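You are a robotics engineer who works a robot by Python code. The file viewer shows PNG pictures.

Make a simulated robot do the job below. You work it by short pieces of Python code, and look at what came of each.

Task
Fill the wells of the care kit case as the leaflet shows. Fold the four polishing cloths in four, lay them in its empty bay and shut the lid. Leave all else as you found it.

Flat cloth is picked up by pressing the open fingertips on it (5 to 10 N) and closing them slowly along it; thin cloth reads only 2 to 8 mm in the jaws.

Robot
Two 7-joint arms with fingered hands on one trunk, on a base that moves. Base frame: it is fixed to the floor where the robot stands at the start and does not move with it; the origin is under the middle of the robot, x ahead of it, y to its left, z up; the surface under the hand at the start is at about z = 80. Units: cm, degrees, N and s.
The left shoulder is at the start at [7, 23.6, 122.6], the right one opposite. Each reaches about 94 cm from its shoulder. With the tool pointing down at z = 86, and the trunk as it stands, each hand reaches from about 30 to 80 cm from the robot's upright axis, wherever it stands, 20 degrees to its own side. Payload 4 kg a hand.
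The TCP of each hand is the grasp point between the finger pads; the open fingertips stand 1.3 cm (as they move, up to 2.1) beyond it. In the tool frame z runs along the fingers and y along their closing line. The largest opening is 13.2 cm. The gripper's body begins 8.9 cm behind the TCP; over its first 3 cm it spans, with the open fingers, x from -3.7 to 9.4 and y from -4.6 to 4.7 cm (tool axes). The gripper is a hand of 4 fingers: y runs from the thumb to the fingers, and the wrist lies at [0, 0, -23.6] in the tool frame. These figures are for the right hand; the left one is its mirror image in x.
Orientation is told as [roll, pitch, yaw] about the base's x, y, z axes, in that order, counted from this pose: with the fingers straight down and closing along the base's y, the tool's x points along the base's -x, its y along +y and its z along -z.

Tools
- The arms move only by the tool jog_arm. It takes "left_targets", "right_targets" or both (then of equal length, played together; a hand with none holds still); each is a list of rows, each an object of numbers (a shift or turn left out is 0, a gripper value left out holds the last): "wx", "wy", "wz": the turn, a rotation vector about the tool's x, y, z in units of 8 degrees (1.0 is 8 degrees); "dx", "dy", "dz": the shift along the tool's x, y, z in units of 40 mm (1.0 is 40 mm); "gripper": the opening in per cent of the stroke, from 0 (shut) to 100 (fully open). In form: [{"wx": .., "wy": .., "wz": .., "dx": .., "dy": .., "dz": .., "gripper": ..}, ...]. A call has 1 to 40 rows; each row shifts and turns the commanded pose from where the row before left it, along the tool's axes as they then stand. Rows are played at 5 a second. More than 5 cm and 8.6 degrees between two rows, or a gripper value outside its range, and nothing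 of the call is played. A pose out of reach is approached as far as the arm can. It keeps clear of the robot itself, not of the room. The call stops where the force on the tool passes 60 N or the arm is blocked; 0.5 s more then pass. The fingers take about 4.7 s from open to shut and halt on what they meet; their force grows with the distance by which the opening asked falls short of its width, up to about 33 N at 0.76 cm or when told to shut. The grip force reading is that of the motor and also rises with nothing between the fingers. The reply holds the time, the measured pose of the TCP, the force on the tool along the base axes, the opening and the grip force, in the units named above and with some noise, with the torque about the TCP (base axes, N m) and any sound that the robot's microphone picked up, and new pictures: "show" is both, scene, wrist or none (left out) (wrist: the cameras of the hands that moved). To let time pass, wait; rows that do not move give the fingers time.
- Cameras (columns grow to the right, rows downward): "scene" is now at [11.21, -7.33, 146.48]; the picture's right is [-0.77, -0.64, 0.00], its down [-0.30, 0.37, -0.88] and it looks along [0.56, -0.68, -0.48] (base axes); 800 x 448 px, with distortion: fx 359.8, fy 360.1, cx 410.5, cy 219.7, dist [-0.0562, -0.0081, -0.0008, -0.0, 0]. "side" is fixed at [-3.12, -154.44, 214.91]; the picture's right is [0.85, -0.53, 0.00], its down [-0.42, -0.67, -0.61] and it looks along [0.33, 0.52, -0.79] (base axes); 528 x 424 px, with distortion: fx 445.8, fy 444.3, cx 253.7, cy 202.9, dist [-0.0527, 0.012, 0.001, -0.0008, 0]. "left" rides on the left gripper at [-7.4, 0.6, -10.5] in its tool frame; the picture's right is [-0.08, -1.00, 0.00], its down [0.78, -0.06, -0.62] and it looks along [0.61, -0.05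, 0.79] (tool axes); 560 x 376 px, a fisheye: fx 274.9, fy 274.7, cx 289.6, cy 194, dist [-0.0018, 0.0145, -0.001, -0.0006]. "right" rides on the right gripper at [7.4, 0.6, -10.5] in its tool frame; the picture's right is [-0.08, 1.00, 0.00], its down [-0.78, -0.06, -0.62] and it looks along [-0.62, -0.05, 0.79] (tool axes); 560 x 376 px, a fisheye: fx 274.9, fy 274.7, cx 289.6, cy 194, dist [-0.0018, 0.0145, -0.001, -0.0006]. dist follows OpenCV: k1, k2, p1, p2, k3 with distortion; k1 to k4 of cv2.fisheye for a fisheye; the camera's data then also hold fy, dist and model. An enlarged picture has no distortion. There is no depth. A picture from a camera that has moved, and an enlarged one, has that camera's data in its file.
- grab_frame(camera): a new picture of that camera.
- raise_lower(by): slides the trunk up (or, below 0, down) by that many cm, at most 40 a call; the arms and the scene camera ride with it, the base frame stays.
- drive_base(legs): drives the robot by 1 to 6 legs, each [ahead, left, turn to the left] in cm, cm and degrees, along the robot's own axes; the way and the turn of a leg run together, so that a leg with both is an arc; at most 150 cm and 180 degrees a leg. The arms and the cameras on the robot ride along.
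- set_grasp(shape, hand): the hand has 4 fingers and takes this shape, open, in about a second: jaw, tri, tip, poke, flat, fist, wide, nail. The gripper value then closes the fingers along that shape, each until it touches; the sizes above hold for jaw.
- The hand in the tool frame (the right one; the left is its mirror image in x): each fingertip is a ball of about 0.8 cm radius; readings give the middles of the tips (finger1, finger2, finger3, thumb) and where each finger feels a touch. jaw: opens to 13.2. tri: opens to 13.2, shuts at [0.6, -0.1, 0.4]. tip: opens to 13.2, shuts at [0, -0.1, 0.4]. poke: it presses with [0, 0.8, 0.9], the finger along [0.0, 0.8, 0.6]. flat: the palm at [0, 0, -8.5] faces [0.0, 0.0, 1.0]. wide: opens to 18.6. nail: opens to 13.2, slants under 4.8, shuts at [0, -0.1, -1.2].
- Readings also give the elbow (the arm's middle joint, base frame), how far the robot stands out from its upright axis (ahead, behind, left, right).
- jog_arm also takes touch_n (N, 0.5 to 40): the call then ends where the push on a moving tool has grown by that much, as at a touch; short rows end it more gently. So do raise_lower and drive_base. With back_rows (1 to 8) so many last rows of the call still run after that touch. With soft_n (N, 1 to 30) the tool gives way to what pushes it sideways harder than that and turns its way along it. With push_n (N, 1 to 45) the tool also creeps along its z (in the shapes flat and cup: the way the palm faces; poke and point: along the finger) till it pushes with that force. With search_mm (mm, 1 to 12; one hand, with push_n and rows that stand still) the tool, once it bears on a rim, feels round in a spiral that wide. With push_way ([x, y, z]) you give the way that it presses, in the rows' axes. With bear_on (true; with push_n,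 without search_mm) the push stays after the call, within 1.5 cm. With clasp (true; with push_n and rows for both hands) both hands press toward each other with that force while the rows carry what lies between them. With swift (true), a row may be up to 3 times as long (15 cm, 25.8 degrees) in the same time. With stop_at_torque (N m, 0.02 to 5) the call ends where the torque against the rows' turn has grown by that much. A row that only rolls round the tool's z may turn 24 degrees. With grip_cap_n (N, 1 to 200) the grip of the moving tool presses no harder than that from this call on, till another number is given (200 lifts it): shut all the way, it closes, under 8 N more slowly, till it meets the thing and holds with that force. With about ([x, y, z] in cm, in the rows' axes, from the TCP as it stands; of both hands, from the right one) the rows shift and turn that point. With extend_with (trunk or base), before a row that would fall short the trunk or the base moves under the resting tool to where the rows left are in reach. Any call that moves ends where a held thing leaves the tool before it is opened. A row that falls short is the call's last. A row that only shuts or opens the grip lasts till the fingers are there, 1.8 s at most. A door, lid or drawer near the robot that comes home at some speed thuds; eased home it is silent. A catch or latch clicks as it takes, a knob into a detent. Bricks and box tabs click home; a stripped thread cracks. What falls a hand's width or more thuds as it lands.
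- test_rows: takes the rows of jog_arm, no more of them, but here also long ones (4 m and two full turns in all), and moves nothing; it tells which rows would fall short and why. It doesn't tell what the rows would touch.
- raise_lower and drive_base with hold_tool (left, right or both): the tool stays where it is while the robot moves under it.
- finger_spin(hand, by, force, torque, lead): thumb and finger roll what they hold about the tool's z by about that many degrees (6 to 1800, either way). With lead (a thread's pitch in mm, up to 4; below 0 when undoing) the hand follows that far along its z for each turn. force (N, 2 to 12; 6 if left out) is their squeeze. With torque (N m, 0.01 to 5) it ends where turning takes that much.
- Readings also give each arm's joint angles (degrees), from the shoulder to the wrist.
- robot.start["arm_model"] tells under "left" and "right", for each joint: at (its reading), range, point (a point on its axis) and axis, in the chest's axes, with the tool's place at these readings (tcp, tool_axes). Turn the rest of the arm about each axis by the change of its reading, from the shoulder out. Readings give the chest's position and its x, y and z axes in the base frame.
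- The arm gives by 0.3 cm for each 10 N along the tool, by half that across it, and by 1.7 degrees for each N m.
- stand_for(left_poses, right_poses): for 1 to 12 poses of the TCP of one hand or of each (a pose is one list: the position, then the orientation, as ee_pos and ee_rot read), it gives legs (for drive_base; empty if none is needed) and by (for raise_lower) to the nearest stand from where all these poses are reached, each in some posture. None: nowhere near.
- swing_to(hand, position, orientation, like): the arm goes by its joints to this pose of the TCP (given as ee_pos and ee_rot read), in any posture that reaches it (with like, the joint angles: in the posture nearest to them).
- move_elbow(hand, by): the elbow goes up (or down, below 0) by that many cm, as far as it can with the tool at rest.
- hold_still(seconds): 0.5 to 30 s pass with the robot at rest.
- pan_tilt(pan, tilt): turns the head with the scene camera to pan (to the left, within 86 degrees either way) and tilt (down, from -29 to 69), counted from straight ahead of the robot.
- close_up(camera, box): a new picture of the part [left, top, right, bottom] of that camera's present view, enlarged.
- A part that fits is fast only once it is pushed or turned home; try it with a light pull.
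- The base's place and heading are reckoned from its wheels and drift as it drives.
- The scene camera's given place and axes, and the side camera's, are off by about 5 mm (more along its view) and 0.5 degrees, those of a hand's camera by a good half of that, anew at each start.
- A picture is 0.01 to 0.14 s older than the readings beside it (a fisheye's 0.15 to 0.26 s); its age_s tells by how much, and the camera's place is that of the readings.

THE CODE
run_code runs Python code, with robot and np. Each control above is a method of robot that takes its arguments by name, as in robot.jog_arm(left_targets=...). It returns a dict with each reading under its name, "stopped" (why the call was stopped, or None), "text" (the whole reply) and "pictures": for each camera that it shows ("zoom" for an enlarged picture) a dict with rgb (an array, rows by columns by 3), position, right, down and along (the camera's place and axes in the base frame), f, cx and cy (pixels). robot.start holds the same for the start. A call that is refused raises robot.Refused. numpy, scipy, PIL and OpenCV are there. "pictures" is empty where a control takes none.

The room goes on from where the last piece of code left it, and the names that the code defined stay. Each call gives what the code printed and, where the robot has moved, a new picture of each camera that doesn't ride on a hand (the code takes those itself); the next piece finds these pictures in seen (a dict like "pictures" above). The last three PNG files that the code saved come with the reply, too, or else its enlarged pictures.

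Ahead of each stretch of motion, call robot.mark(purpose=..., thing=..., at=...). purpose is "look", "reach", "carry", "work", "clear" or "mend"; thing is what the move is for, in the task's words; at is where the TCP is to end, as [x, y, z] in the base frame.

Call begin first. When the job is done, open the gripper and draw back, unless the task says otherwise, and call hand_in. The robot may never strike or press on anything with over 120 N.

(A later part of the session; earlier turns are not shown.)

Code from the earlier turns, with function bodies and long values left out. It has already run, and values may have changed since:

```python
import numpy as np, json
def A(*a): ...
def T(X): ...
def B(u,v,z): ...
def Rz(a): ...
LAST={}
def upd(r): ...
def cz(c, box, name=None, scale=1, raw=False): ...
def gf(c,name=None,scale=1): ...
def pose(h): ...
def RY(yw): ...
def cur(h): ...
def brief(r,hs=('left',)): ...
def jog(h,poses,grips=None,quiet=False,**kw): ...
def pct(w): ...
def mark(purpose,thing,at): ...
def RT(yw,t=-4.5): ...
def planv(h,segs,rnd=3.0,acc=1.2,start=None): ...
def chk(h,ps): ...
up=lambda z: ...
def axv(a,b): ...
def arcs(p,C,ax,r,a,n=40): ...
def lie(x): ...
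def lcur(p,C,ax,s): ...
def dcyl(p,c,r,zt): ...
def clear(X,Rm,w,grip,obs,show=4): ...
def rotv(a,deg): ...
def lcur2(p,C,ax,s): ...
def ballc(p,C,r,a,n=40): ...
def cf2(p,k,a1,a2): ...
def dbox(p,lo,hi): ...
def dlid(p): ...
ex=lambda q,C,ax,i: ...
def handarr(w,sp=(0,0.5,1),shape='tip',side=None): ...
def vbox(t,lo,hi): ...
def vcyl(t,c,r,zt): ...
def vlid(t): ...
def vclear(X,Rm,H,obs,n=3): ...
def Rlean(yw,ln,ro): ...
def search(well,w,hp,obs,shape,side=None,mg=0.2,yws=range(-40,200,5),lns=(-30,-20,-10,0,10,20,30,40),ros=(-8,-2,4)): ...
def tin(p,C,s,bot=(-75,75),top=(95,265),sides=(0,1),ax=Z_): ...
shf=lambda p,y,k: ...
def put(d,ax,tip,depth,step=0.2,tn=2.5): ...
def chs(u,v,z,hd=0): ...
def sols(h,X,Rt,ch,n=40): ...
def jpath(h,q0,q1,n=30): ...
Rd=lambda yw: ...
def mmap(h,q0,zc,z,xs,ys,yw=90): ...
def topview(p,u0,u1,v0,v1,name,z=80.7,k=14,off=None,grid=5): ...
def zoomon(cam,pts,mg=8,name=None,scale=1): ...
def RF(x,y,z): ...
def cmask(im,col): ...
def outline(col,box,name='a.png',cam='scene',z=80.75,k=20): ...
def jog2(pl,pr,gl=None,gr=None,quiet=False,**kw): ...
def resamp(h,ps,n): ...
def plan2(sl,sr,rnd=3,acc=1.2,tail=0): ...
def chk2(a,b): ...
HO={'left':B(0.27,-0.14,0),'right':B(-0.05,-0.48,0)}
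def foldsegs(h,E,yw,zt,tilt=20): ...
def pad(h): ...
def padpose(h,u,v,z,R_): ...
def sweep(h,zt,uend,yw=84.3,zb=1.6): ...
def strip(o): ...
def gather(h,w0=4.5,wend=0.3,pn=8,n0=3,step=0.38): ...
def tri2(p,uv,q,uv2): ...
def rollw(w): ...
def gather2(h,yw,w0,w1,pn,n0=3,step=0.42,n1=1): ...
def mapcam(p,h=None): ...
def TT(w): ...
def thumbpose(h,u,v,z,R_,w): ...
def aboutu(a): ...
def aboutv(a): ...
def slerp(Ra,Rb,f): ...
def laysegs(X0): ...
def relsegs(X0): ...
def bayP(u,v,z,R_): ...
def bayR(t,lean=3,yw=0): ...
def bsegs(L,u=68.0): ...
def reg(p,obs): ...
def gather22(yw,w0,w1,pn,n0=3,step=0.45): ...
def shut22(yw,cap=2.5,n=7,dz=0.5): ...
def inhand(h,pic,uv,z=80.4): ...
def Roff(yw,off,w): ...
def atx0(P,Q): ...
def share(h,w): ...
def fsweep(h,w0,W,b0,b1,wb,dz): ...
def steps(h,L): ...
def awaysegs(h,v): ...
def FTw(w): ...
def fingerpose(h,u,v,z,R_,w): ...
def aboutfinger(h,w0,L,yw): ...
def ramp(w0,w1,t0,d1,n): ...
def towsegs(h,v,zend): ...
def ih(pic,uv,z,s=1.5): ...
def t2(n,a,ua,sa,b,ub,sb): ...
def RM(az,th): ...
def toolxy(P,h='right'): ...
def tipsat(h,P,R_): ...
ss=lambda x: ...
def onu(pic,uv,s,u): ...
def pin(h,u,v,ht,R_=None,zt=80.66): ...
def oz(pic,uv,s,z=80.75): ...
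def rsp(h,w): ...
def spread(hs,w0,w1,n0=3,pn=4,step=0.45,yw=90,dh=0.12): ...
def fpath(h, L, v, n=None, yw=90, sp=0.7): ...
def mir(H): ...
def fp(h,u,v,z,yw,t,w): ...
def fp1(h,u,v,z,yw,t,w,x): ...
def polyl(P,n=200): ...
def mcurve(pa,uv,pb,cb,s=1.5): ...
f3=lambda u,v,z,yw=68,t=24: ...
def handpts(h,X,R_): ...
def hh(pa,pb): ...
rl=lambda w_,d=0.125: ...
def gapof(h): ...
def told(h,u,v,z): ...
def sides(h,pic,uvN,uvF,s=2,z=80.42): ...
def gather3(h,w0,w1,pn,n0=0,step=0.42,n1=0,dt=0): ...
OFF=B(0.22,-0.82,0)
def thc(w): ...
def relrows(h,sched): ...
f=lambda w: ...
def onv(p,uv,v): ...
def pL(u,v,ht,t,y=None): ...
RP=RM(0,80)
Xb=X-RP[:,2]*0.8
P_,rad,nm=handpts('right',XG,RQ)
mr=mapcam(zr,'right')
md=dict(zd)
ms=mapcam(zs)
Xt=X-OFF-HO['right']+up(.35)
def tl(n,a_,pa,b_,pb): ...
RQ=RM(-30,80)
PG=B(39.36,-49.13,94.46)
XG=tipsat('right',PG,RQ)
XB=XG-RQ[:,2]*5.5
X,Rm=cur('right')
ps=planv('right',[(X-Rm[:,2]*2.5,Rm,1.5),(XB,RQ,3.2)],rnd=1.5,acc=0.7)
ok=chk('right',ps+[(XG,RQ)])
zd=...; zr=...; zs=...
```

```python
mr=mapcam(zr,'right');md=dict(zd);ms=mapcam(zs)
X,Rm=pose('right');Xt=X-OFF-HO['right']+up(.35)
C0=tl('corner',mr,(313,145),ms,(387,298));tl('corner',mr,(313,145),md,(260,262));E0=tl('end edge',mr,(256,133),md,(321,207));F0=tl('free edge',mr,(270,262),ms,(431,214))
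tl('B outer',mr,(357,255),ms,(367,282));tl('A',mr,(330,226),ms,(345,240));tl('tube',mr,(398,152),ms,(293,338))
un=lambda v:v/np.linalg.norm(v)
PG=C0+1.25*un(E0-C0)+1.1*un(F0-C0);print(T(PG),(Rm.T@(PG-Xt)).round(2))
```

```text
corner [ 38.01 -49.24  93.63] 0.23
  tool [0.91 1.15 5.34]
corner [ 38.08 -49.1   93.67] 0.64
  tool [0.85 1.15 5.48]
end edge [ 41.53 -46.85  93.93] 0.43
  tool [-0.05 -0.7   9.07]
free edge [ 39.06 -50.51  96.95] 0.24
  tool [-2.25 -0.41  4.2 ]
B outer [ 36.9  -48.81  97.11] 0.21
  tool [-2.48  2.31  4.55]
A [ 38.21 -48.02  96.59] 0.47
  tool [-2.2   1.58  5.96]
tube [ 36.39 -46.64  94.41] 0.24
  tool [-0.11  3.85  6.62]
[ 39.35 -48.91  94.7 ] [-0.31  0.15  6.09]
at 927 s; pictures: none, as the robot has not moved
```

```python
X,Rm=cur('right');D=Rm@A(-0.15,0.2,5.65);n=26
f=np.r_[np.linspace(0,0.5,20)[1:],0.58,0.68,0.78,0.87,0.94,1,1]
ps=[(X+D*x,Rm) for x in f];g=[pct(max(2.2,13.1-0.6*(i+1))) for i in range(len(ps))]
r=jog('right',ps,g);print(LAST['right_fingertips'])
zr=cz('right',[205,100,375,270],'rz.png')
zd=zoomon('side',[B(34,-44,91),B(45,-55,91),B(34,-55,102),B(45,-44,102)],name='side.png',mg=3)
zs=zoomon('scene',[B(35,-45,92),B(44,-56,92),B(35,-56,100),B(44,-45,100)],name='sz.png',mg=3)
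```

```text
t=932.6 stopped=None
 right T=[ 39.2  -50.5   94.21] rot=[ -1.2  -80.    61.03] F=[0.84 1.   0.1 ] w=2.18 gf=0.1 q=[  46   50 -114  119   35   -3  -51]
 right joints allow a turn about the tool's z of: [230.0, -120.0]
[[2.33, 10.14, -1.16], [-0.04, 1.91, 0.61], [-2.25, 10.23, -1.13], [-0.06, -2.08, 0.38]]
at 933 s; pictures: scene, side, rz.png, side.png, sz.png
```

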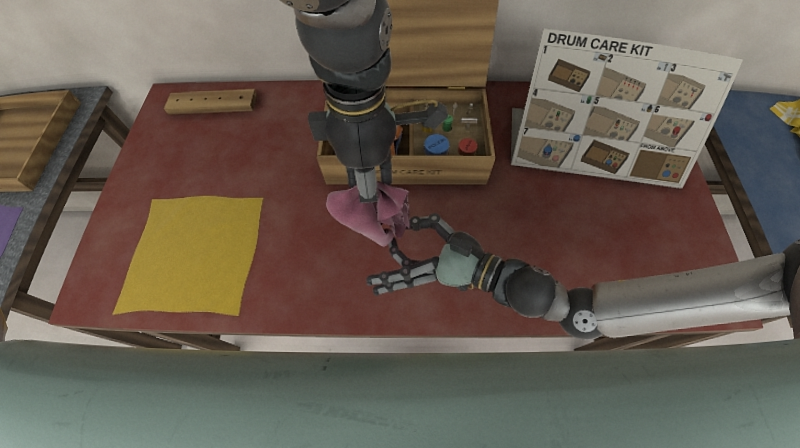

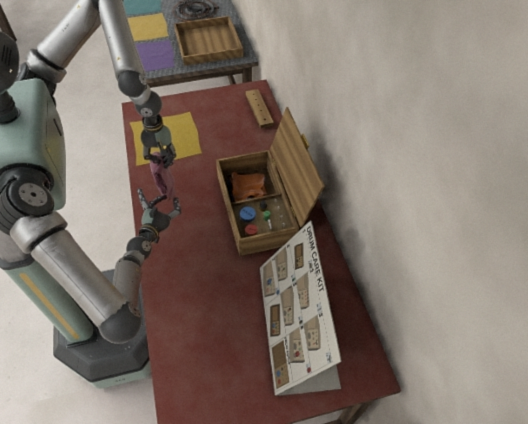

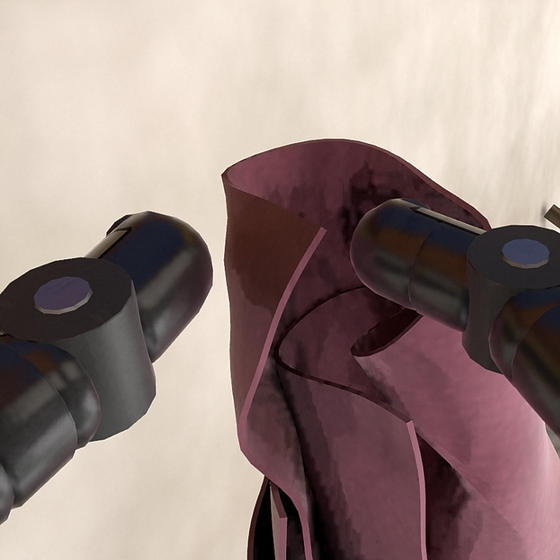

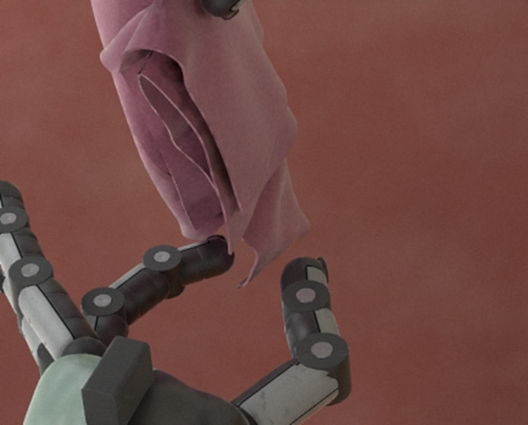

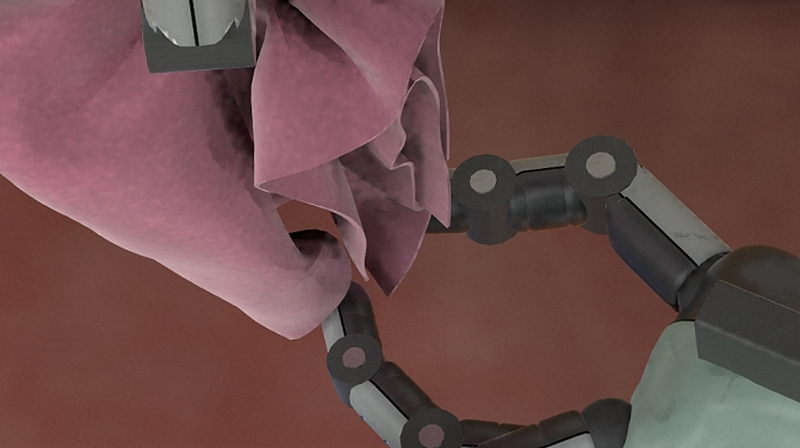

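```python
X,Rm=cur('right')
r=jog('right',[(X+Rm[:,2]*0.15,Rm)]*7,[0]*7,grip_cap_n=9);print(gapof('right'),LAST['right_fingertips'])
zr=cz('right',[205,100,375,270],'rz.png')
zd=zoomon('side',[B(34,-44,91),B(45,-55,91),B(34,-55,102),B(45,-44,102)],name='side.png',mg=3)
```

```text
t=934.4 stopped=None
 right T=[ 39.24 -50.31  94.2 ] rot=[ -1.   -80.    60.93] F=[0.84 1.   0.3 ] w=0.0 gf=9.4 q=[  46   50 -114  119   35   -3  -51]
 right joints allow a turn about the tool's z of: [230.0, -130.0]
0.06 [[2.24, 9.39, -0.49], [0.06, 0.75, 0.65], [-2.31, 9.75, -0.91], [0.0, -0.91, 0.58]]
at 934 s; pictures: scene, side, rz.png, side.png
```

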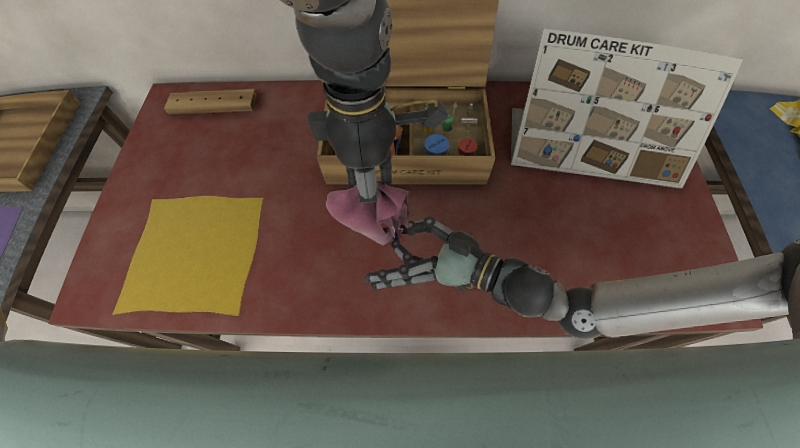

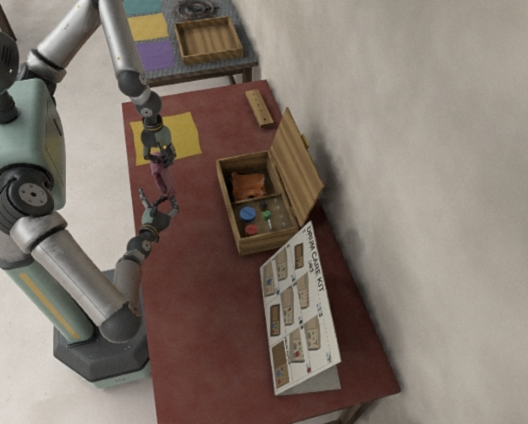

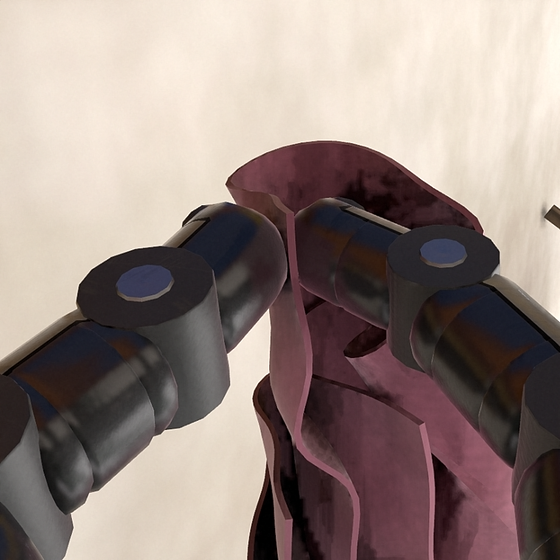

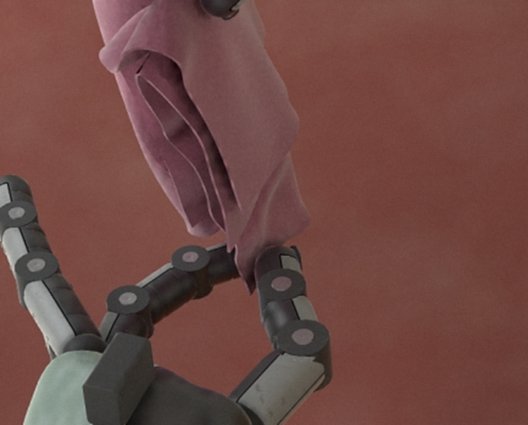

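```python
Xl,Rl=cur('left');Xr,Rr=cur('right')
R1=RM(-15,65);R2=RM(0,48)
b1=planv('right',[(tipsat('right',B(39.2,-54.5,97),R1),R1,1.6),(tipsat('right',B(39,-58.3,104.5),R2),R2,1.8)],rnd=3,acc=0.5)
a1=resamp('left',planv('left',[(Xl-up(5),Rl,1.0)],acc=0.5),len(b1))
print(len(b1),chk2(a1,b1),min(hh(x,y)[0] for x,y in zip(a1,b1)),[round(np.linalg.norm(x[0]+x[1][:,2]*.5-y[0]-y[1][:,2]*.5),1) for x,y in zip(a1,b1)])
RH=RY(90);XH=tipsat('right',B(38,-60,118),RH)
b2=planv('right',[(XH,RH,1.7)],acc=0.4,start=b1[-1])
def RL(az,th): return Rz(az)@aboutu(-th)@RY(90)
XL2=told('left',38,-40,99)
a2=planv('left',[(a1[-1][0]+B(0,2,2),RT(-80,0),1.2),(told('left',38,-38,106),RT(-10,0),4.3),(told('left',38,-38,103),Rz(-30)@RL(0,25),4.3),(XL2,RL(0,65),4.3)],rnd=3,acc=0.8,start=a1[-1])
a2=[a1[-1]]*2+a2;b2=[b1[-1]]*3+b2;n=max(len(a2),len(b2));a2+=[a2[-1]]*(n-len(a2));b2+=[b2[-1]]*(n-len(b2))
print(n,min(hh(x,y)[0] for x,y in zip(a2,b2)))
print(chk2(a1[::4]+[a1[-1]]+a2[::2]+[a2[-1]],b1[::4]+[b1[-1]]+b2[::2]+[b2[-1]]))
```

```text
18 True 6.72 [np.float64(15.3), np.float64(15.1), np.float64(14.8), np.float64(14.5), np.float64(14.2), np.float64(13.9), np.float64(13.7), np.float64(13.5), np.float64(13.2), np.float64(12.8), np.float64(12.4), np.float64(12.0), np.float64(11.8), np.float64(11.9), np.float64(12.1), np.float64(12.3), np.float64(12.5), np.float64(12.6)]
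34 6.72
True
at 934 s; pictures: scene, side
```

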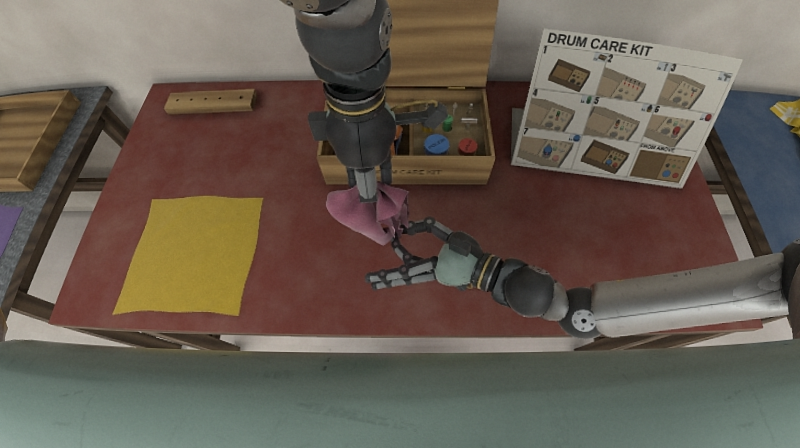

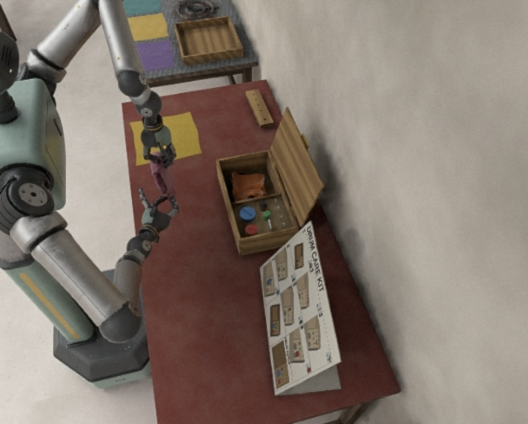

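```python
mark('mend','pink polishing cloth',b1[-1][0])
r=jog2(a1,b1,[None]*len(a1),[None]*len(a1));print(gapof('left'),gapof('right'))
p=gf('right','r.png',2)
```

```text
t=938.5 stopped=None
 left T=[ 39.43 -46.95 104.72] rot=[  0.     0.1  -85.17] F=[-0.6  -0.09  0.5 ] w=0.26 gf=4.5 q=[ 124   15 -121  124  -55   16 -160]
 right T=[ 39.12 -59.89 104.34] rot=[  0.   -48.1   89.83] F=[ 0.49  0.78 -0.2 ] w=0.0 gf=9.0 q=[  94   65 -111  131  -33   12  -25]
 left joints allow a turn about the tool's z of: [10.0, -330.0]
 right joints allow a turn about the tool's z of: [200.0, -150.0]
0.31 -0.07
at 939 s; pictures: scene, side, r.png
```

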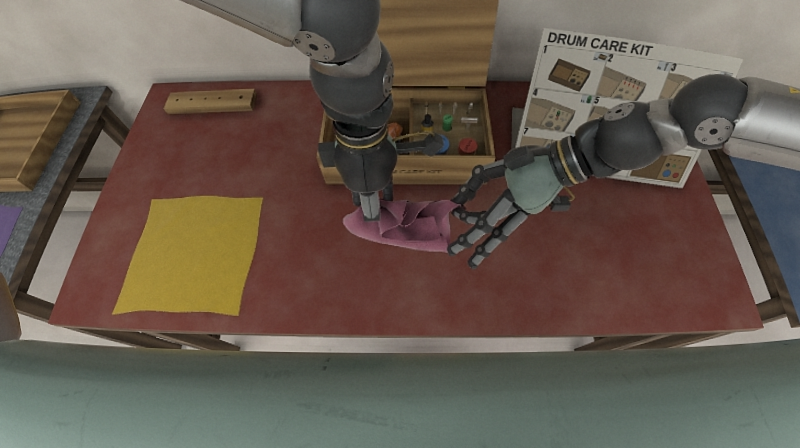

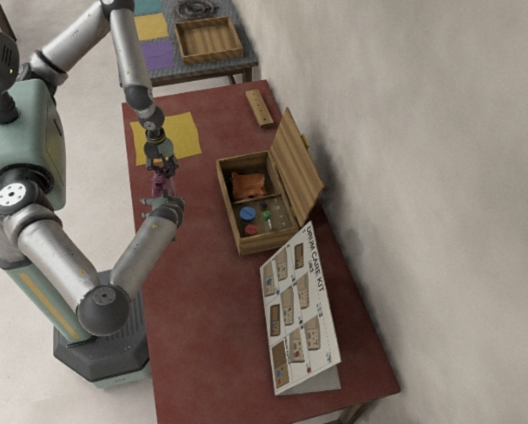

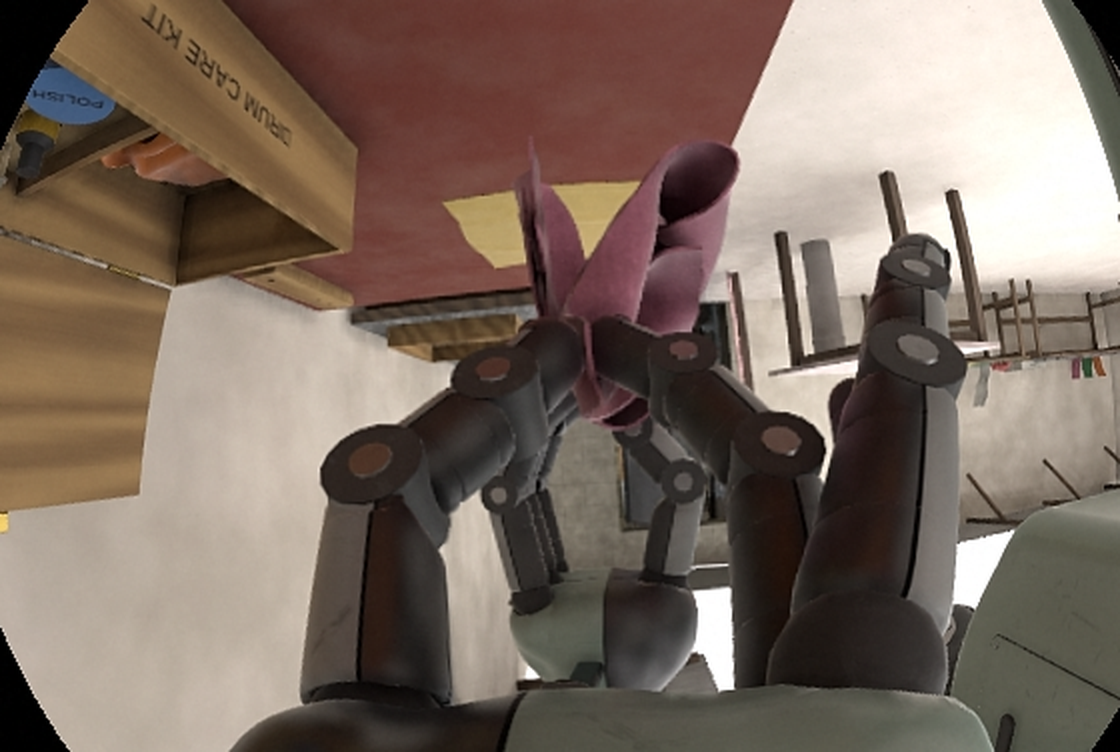

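```python
mark('mend','pink polishing cloth',XH)
gl=[pct(min(4,1.2+0.55*i)) for i in range(n)]
r=jog2(a2,b2,gl,[None]*n);print(gapof('right'),T(A(*LAST['left_elbow'])))
pl=gf('left','l.png',2);p=gf('right','r.png',2)
zd=zoomon('side',[B(28,-48,82),B(48,-72,82),B(28,-72,120),B(48,-48,120)],name='side.png',mg=3)
```

```text
t=947.3 stopped=None
 left T=[ 38.38 -40.99  98.95] rot=[ 0.1  65.   90.03] F=[-0.56  0.45  0.2 ] w=3.84 gf=0.1 q=[  84   72 -122  120  -12   29  -43]
 right T=[ 38.13 -61.17 118.06] rot=[ 0.    0.1  89.93] F=[0.07 0.13 0.  ] w=0.0 gf=9.4 q=[ 134   27 -106  127  -70   34   10]
 left joints allow a turn about the tool's z of: [130.0, -210.0]
 right joints allow a turn about the tool's z of: [160.0, -180.0]
-0.15 [ 20.06   3.23 129.69]
at 948 s; pictures: scene, side, l.png, r.png, side.png
```

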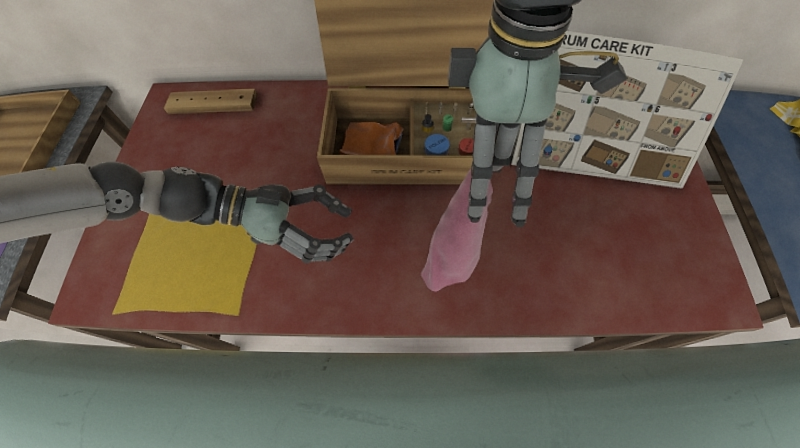

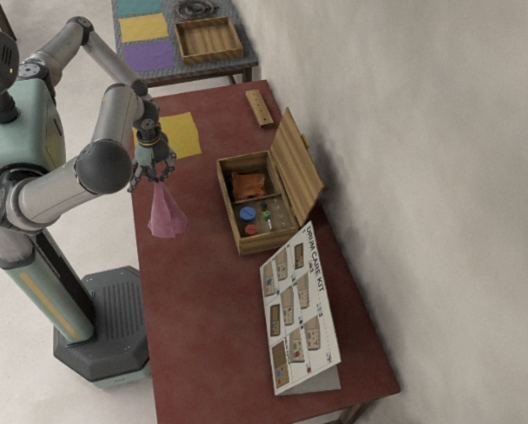

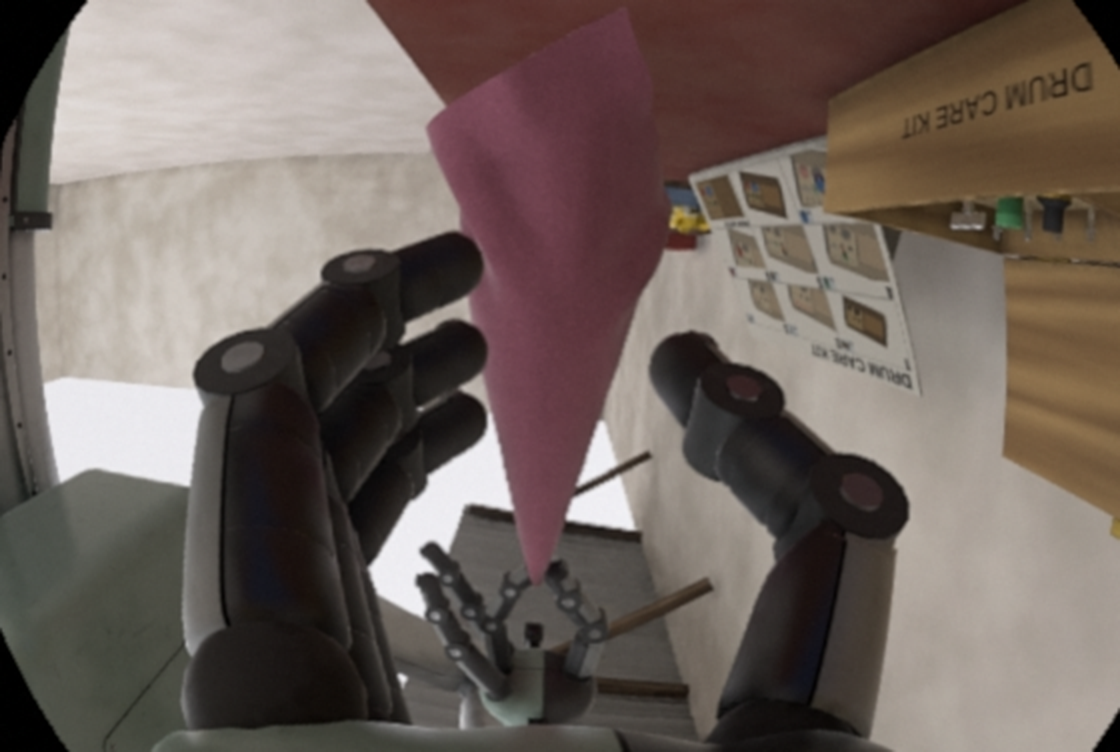

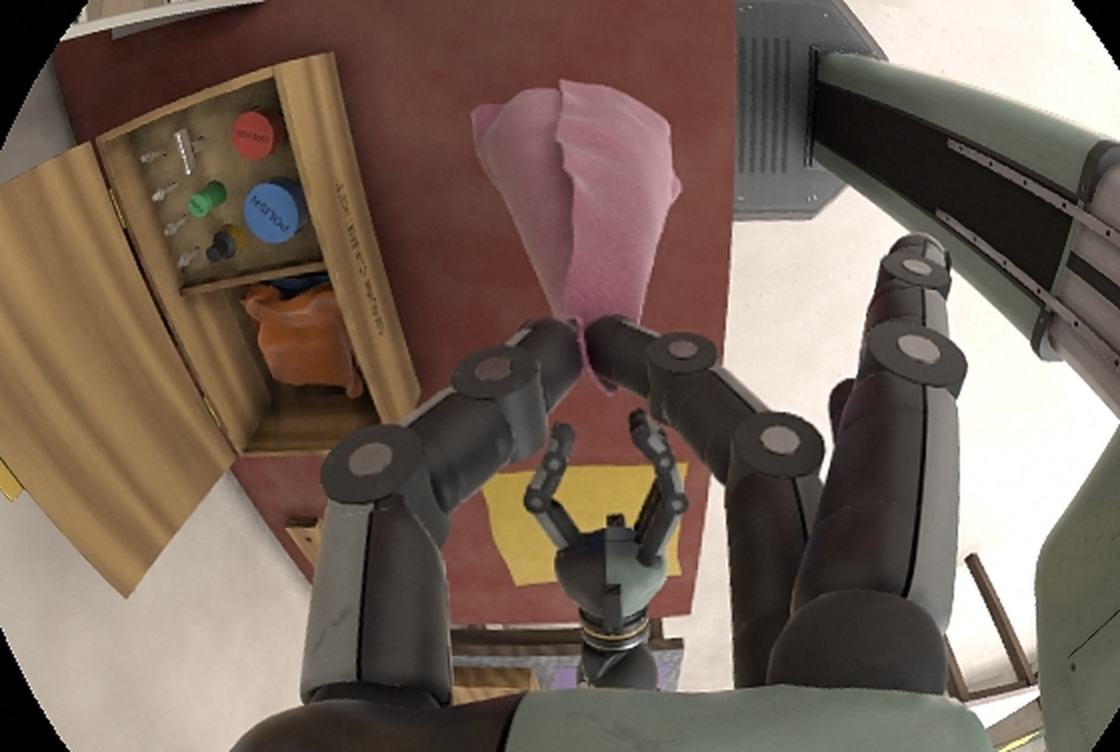

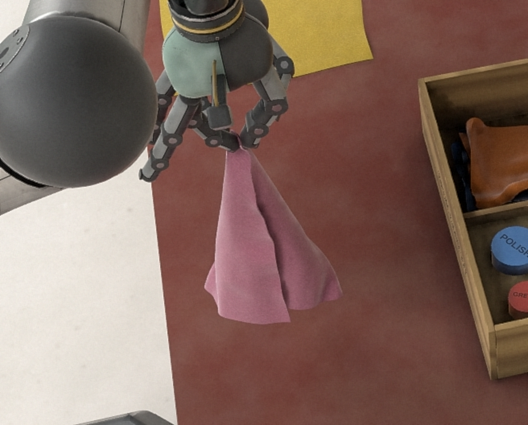

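```python
zr=cz('right',[225,25,355,155],'rz.png')
zd=zoomon('side',[B(31,-56,91),B(45,-68,91),B(31,-68,100),B(45,-56,100)],name='side.png',mg=3)
zs=zoomon('scene',[B(30,-53,88),B(45,-69,88),B(30,-69,100),B(45,-53,100)],name='sz.png',mg=3)
```

```text
at 951 s; pictures: rz.png, side.png, sz.png
```

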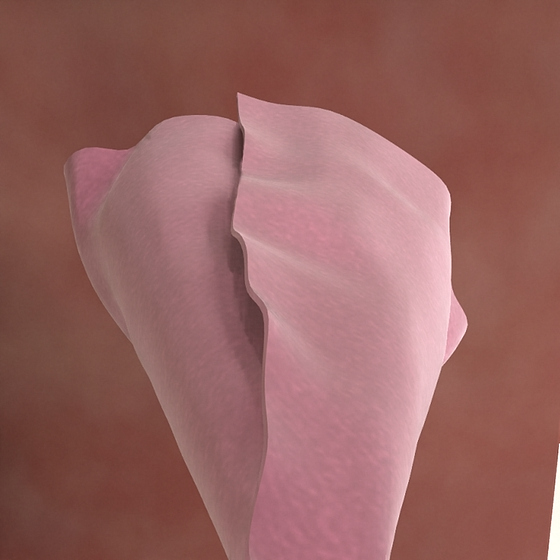

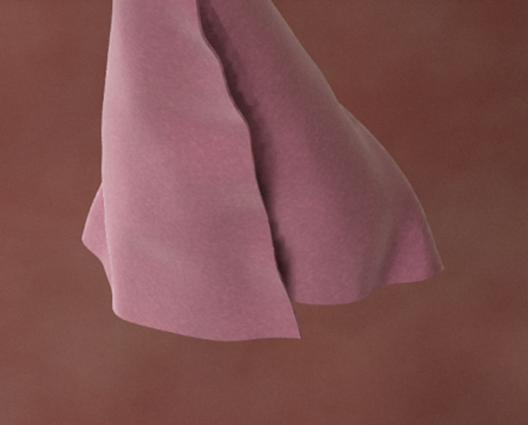

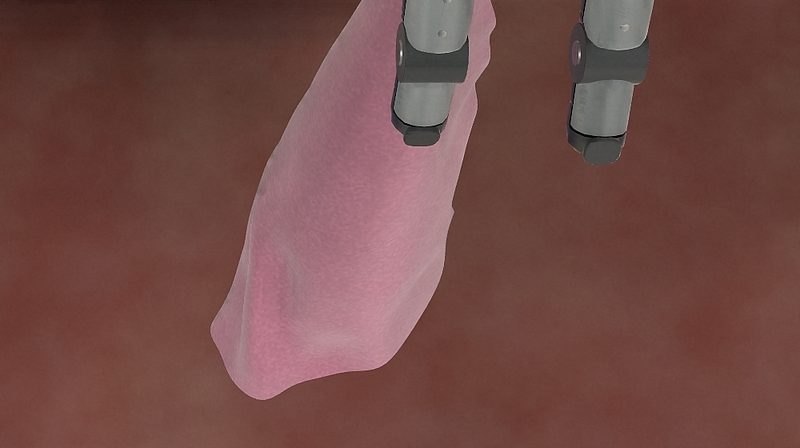

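```python
mr=mapcam(zr,'right');md=dict(zd);ms=mapcam(zs)
t2('corner',mr,(238,93),1,md,(300,338),1);t2('corner',mr,(238,93),1,ms,(453,210),1)
t2('edge up',mr,(233,232),1,md,(250,135),1);t2('edge up',mr,(243,135),1,md,(276,260),1)
t2('bottom edge',mr,(450,190),1,md,(115,314),1);t2('bottom edge',mr,(450,190),1,ms,(385,366),1);t2('bottom mid',mr,(330,110),1,md,(225,340),1)
t2('under',mr,(200,115),1,md,(330,304),1);t2('under',mr,(238,121),1,md,(296,303),1);t2('far',mr,(66,165),1,md,(443,268),1)
t2('near',mr,(467,325),1,md,(82,239),1);t2('near',mr,(467,325),1,ms,(262,399),1)
ml=mapcam(pl,'left');t2('bottom corner',ml,(626,8),2,ms,(211,329),1);t2('near',ml,(427,127),2,ms,(262,399),1)
print(T(pose('right')[0]-OFF-HO['right']))
```

```text
corner [ 38.79 -63.91  91.43] 0.39
corner [ 38.73 -64.08  93.13] 0.2
edge up [ 38.83 -62.08 102.65] 0.27
edge up [ 38.59 -63.31  96.12] 0.39
bottom edge [ 31.59 -60.18  90.59] 0.53
bottom edge [ 31.82 -60.48  92.13] 0.37
bottom mid [ 35.77 -63.13  91.31] 0.5
under [ 40.04 -63.54  92.69] 0.57
under [ 38.82 -63.29  92.95] 0.5
far [ 44.87 -62.4   91.85] 0.39
near [ 30.53 -54.77  88.74] 0.52
near [ 30.81 -55.31  90.42] 0.24
bottom corner [ 39.87 -53.85  83.32] 3.14
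near [ 30.21 -55.33  89.99] 0.58
[ 37.96 -59.87 118.06]
at 951 s; pictures: none, as the robot has not moved
```

```python
Xr,Rr=cur('right');RQ=RL(0,85)@Rz(25);print(T(RQ[:,1]),T(RQ[:,2]))
XP=tipsat('left',B(41,-46.5,95.5),RQ)
b=planv('right',[(Xr+up(0.7),RY(160),3.4),(Xr+up(1.5),RY(230),3.4)],acc=0.4,rnd=1)
a=resamp('left',planv('left',[(XP,RQ,1.0)],acc=0.3),len(b));a+=[a[-1]]*4;b+=[b[-1]]*4;n=len(a)
ok=chk2(a,b);print(n,ok,min(hh(x,y)[0] for x,y in zip(a,b)))
print(chk('left',[(tipsat('left',B(41,-57.3,95.5),RQ),RQ)]))
```

```text
[-0.91  0.04 -0.42] [ 0.   -1.   -0.09]
35 True 22.03
True
at 951 s; pictures: scene, side
```

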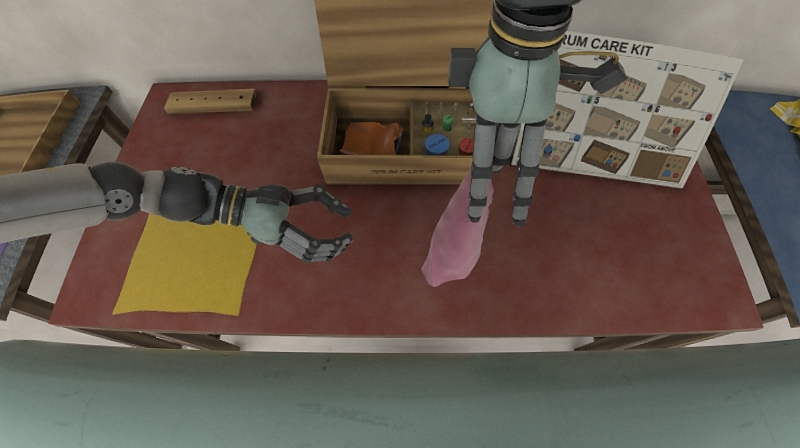

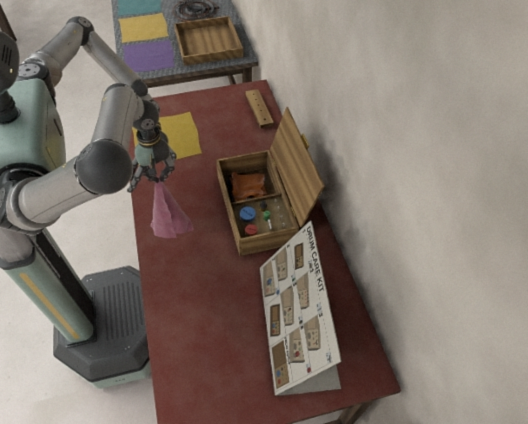

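```python
mark('mend','pink polishing cloth',XP)
upd(robot.set_grasp(shape='tip',hand='left'))
r=jog2(a,b,[pct(max(2.8,13.1-0.5*(i+1))) for i in range(n)],[None]*n);print(gapof('right'),LAST['left_fingertips'])
```

```text
t=959.2 stopped=None
 left T=[ 41.4  -47.01  95.07] rot=[-77.6   64.8   10.93] F=[-0.72  0.61  0.5 ] w=2.82 gf=0.1 q=[  64   54 -119  100   18   42  -62]
 right T=[ 38.13 -61.21 119.56] rot=[   0.     -0.1  -130.27] F=[ 0.1   0.03 -0.2 ] w=0.0 gf=8.9 q=[ 144   25 -115  127  -60   38 -129]
 left joints allow a turn about the tool's z of: [120.0, -270.0]
 right joints allow a turn about the tool's z of: [300.0, -40.0]
-0.23 [[-2.2, 9.73, -0.78], [0.01, 2.2, 0.49], [2.26, 10.31, -1.23], [0.03, -2.38, 0.4]]
at 959 s; pictures: scene, side
```

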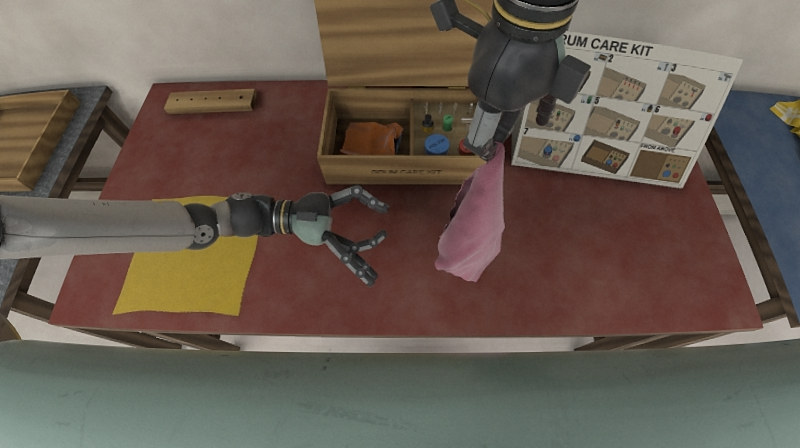

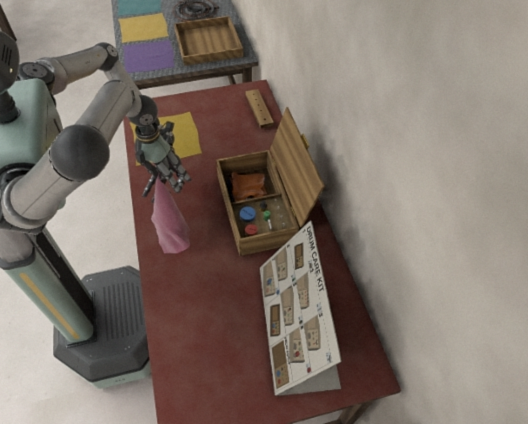

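```python
zl=cz('left',[180,60,420,300],'lz.png')
zr=cz('right',[215,15,365,165],'rz.png')
zs=zoomon('scene',[B(30,-51,88),B(46,-66,88),B(30,-66,100),B(46,-51,100)],name='sz.png',mg=3)
```

```text
at 959 s; pictures: lz.png, rz.png, sz.png
```

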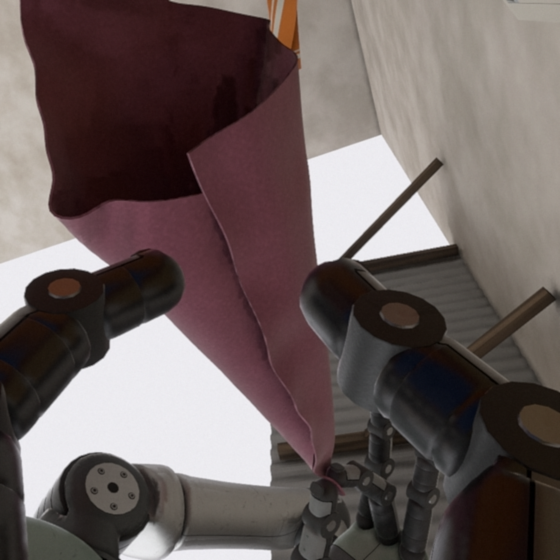

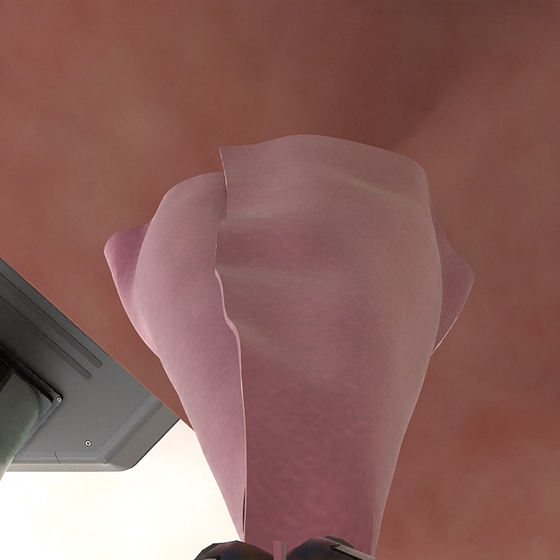

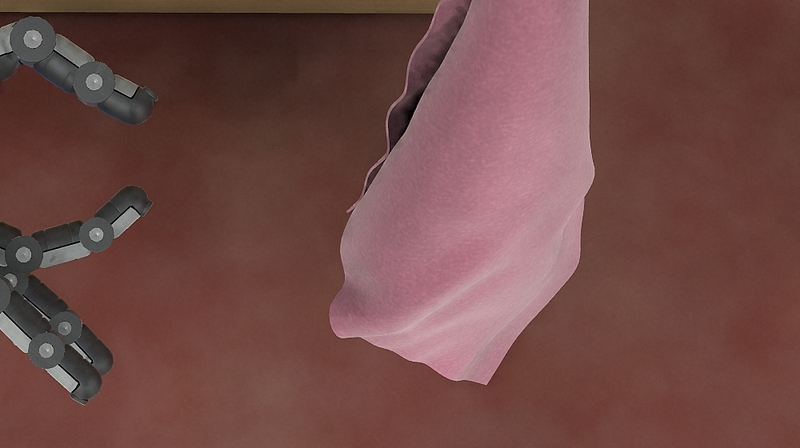

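```python
print(LAST['right_fingertips'])
mr=mapcam(zr,'right');ml=mapcam(zl,'left');ms=mapcam(zs)
X,Rm=pose('left');Xt=X-OFF-HO['left']+up(.35)
C0=tl('corner',ml,(188,153),ms,(347,211));tl('corner',ml,(188,153),mr,(220,146))
E0=tl('bottom edge',ml,(245,117),mr,(285,136));tl('bottom edge',ml,(297,60),mr,(418,163));F0=tl('edge up',ml,(222,235),mr,(226,190));tl('edge up',ml,(240,290),mr,(216,272))
tl('under',ml,(200,194),mr,(225,172));tl('under',ml,(140,201),mr,(175,186));tl('lobe',ml,(50,207),mr,(105,247));tl('lobe',ml,(50,207),ms,(332,325));tl('edge',ml,(36,85),ms,(420,362))
```

```text
[[2.33, 8.61, 0.12], [0.0, 0.67, 0.66], [-2.26, 7.76, 0.38], [-0.04, -0.69, 0.51]]
corner [ 38.59 -56.42  94.15] 0.01
  tool [ 0.66  2.19 10.45]
corner [ 38.7  -55.98  94.05] 0.24
  tool [ 0.49  2.15 10.03]
bottom edge [ 41.04 -57.61  93.87] 0.14
  tool [-0.52  0.03 11.65]
bottom edge [ 43.56 -62.03  93.26] 0.34
  tool [-1.78 -2.2  16.1 ]
edge up [ 38.44 -56.85  98.05] 0.15
  tool [ 4.28  0.69 10.53]
edge up [ 37.83 -58.22 101.65] 0.75
  tool [ 7.91 -0.32 11.57]
under [ 38.34 -56.55  95.9 ] 0.34
  tool [ 2.36  1.68 10.42]
under [ 36.27 -55.42  95.03] 0.64
  tool [2.34 3.98 9.39]
lobe [ 32.91 -55.06  93.97] 0.07
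  tool [2.76 7.48 9.15]
lobe [ 32.72 -55.4   94.05] 0.32
  tool [2.94 7.61 9.49]
edge [ 32.69 -59.91  90.06] 0.01
  tool [-0.29  9.1  14.34]
at 959 s; pictures: none, as the robot has not moved
```

```python
RQ=RL(25,85)@Rz(32);print(T(RQ[:,1]),T(RQ[:,2]))
PG=B(39.6,-57.0,95.1);XG=tipsat('left',PG,RQ)
ps=planv('left',[(XG-RQ[:,2]*7-up(.5),RQ,2.2),(XG-RQ[:,2]*1.5-up(.45),RQ,1.0),(XG-up(.2),RQ,0.5)],rnd=1.5,acc=0.5);ok=chk('left',ps);print(len(ps),ok)
if ok:
    mark('mend','pink polishing cloth',XG)
    r=jog('left',ps+[ps[-1]]*2);print(LAST['left_fingertips'])
    zl=cz('left',[190,90,390,290],'lz.png')
    zr=cz('right',[215,15,365,165],'rz.png')
    zs=zoomon('scene',[B(30,-51,88),B(46,-66,88),B(30,-66,100),B(46,-51,100)],name='sz.png',mg=3)
```

```text
[-0.79 -0.32 -0.53] [ 0.42 -0.9  -0.09]
18 True
t=963.3 stopped=None
 left T=[ 39.74 -57.54  94.47] rot=[-80.4   57.8   33.03] F=[-0.59  0.55 -0.1 ] w=2.82 gf=0.1 q=[  49   44 -118  113   37    3  -79]
 left joints allow a turn about the tool's z of: [100.0, -260.0]
[[-2.35, 10.11, -1.14], [0.01, 2.2, 0.49], [2.26, 10.31, -1.23], [0.03, -2.38, 0.4]]
at 963 s; pictures: scene, side, lz.png, rz.png, sz.png
```

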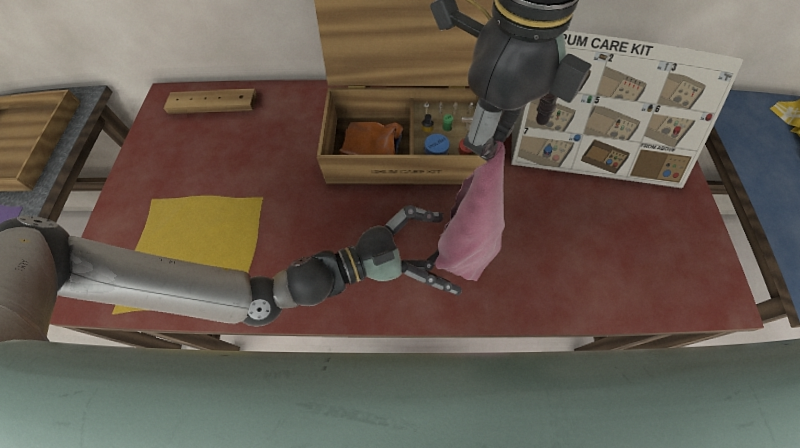

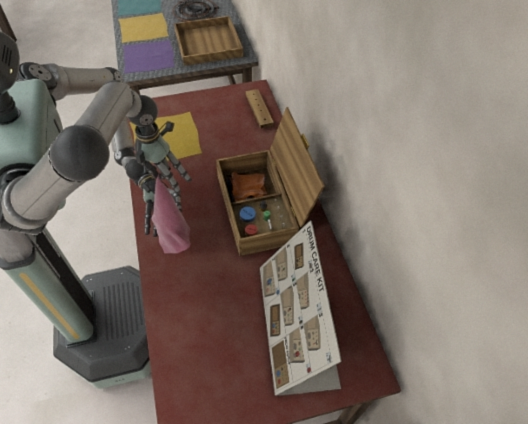

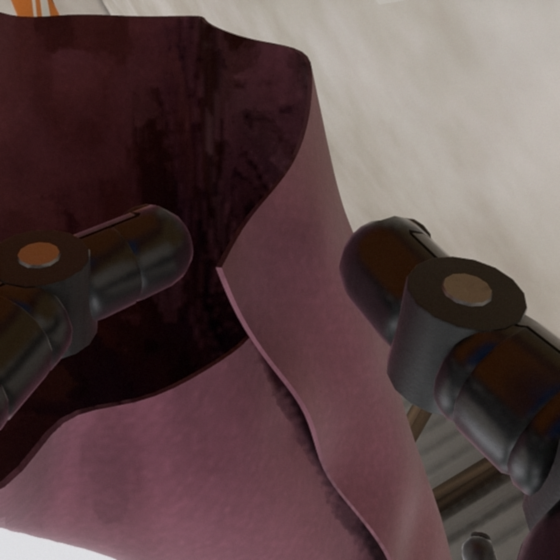

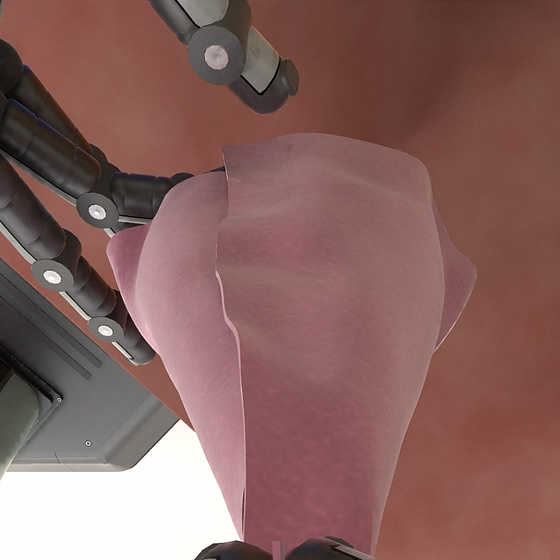

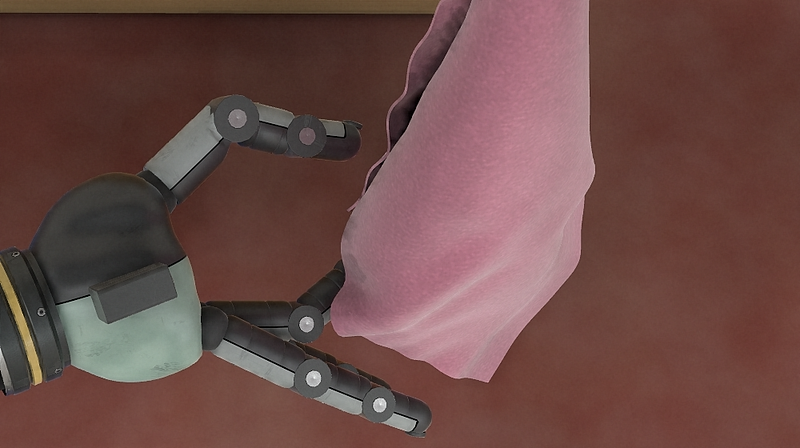

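```python
mr=mapcam(zr,'right');ml=mapcam(zl,'left');ms=mapcam(zs)
X,Rm=pose('left');Xt=X-OFF-HO['left']+up(.35)
C0=tl('corner',ml,(217,266),ms,(347,211));tl('corner',ml,(217,266),mr,(223,146))
E0=tl('bottom edge',ml,(290,165),mr,(290,134));F0=tl('edge up',ml,(300,415),mr,(229,190));tl('under',ml,(248,340),mr,(226,172))
tl('thumb',ml,(385,268),mr,(262,88));tl('thumb',ml,(385,268),ms,(340,140))
e1=un(E0-C0);e2=un(F0-C0);O=Xt+Rm@A(0,-0.09,0.5);print(np.linalg.solve(np.c_[e1,e2,-Rm[:,1]],O-C0))
```

```text
corner [ 38.58 -56.45  94.15] 0.03
  tool [-0.31  0.85 -0.34]
corner [ 38.56 -56.13  94.  ] 0.44
  tool [-0.51  0.83 -0.62]
bottom edge [ 40.92 -57.73  93.8 ] 0.15
  tool [-1.27 -0.42  1.83]
edge up [ 38.35 -56.93  98.34] 0.35
  tool [ 3.49 -1.02 -0.37]
under [ 38.31 -56.66  95.91] 0.39
  tool [ 1.37  0.2  -0.42]
thumb [ 41.18 -55.91  95.86] 0.31
  tool [-0.17 -2.28  0.11]
thumb [ 41.25 -56.14  96.01] 0.11
  tool [-0.01 -2.34  0.34]
[1.05 0.76 0.11]
at 963 s; pictures: none, as the robot has not moved
```

```python
X,Rm=cur('left');D=0.35*e2+0.2*e1
r=jog('left',[(X+D*f,Rm) for f in(0.2,0.5,0.8,1,1,1,1,1)],[0]*8,grip_cap_n=8);print(gapof('left'),LAST['left_fingertips'])
zl=cz('left',[190,90,390,290],'lz.png')
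zr=cz('right',[215,15,365,165],'rz.png')
```

```text
t=967.0 stopped=None
 left T=[ 39.95 -57.71  94.76] rot=[-80.4   57.8   33.03] F=[-0.78  0.8   0.  ] w=0.0 gf=8.1 q=[  49   44 -117  113   37    3  -79]
 left joints allow a turn about the tool's z of: [100.0, -260.0]
-0.2 [[-2.33, 7.9, 0.29], [-0.01, 0.67, 0.69], [2.3, 7.92, 0.39], [0.0, -0.7, 0.4]]
at 967 s; pictures: scene, side, lz.png, rz.png
```

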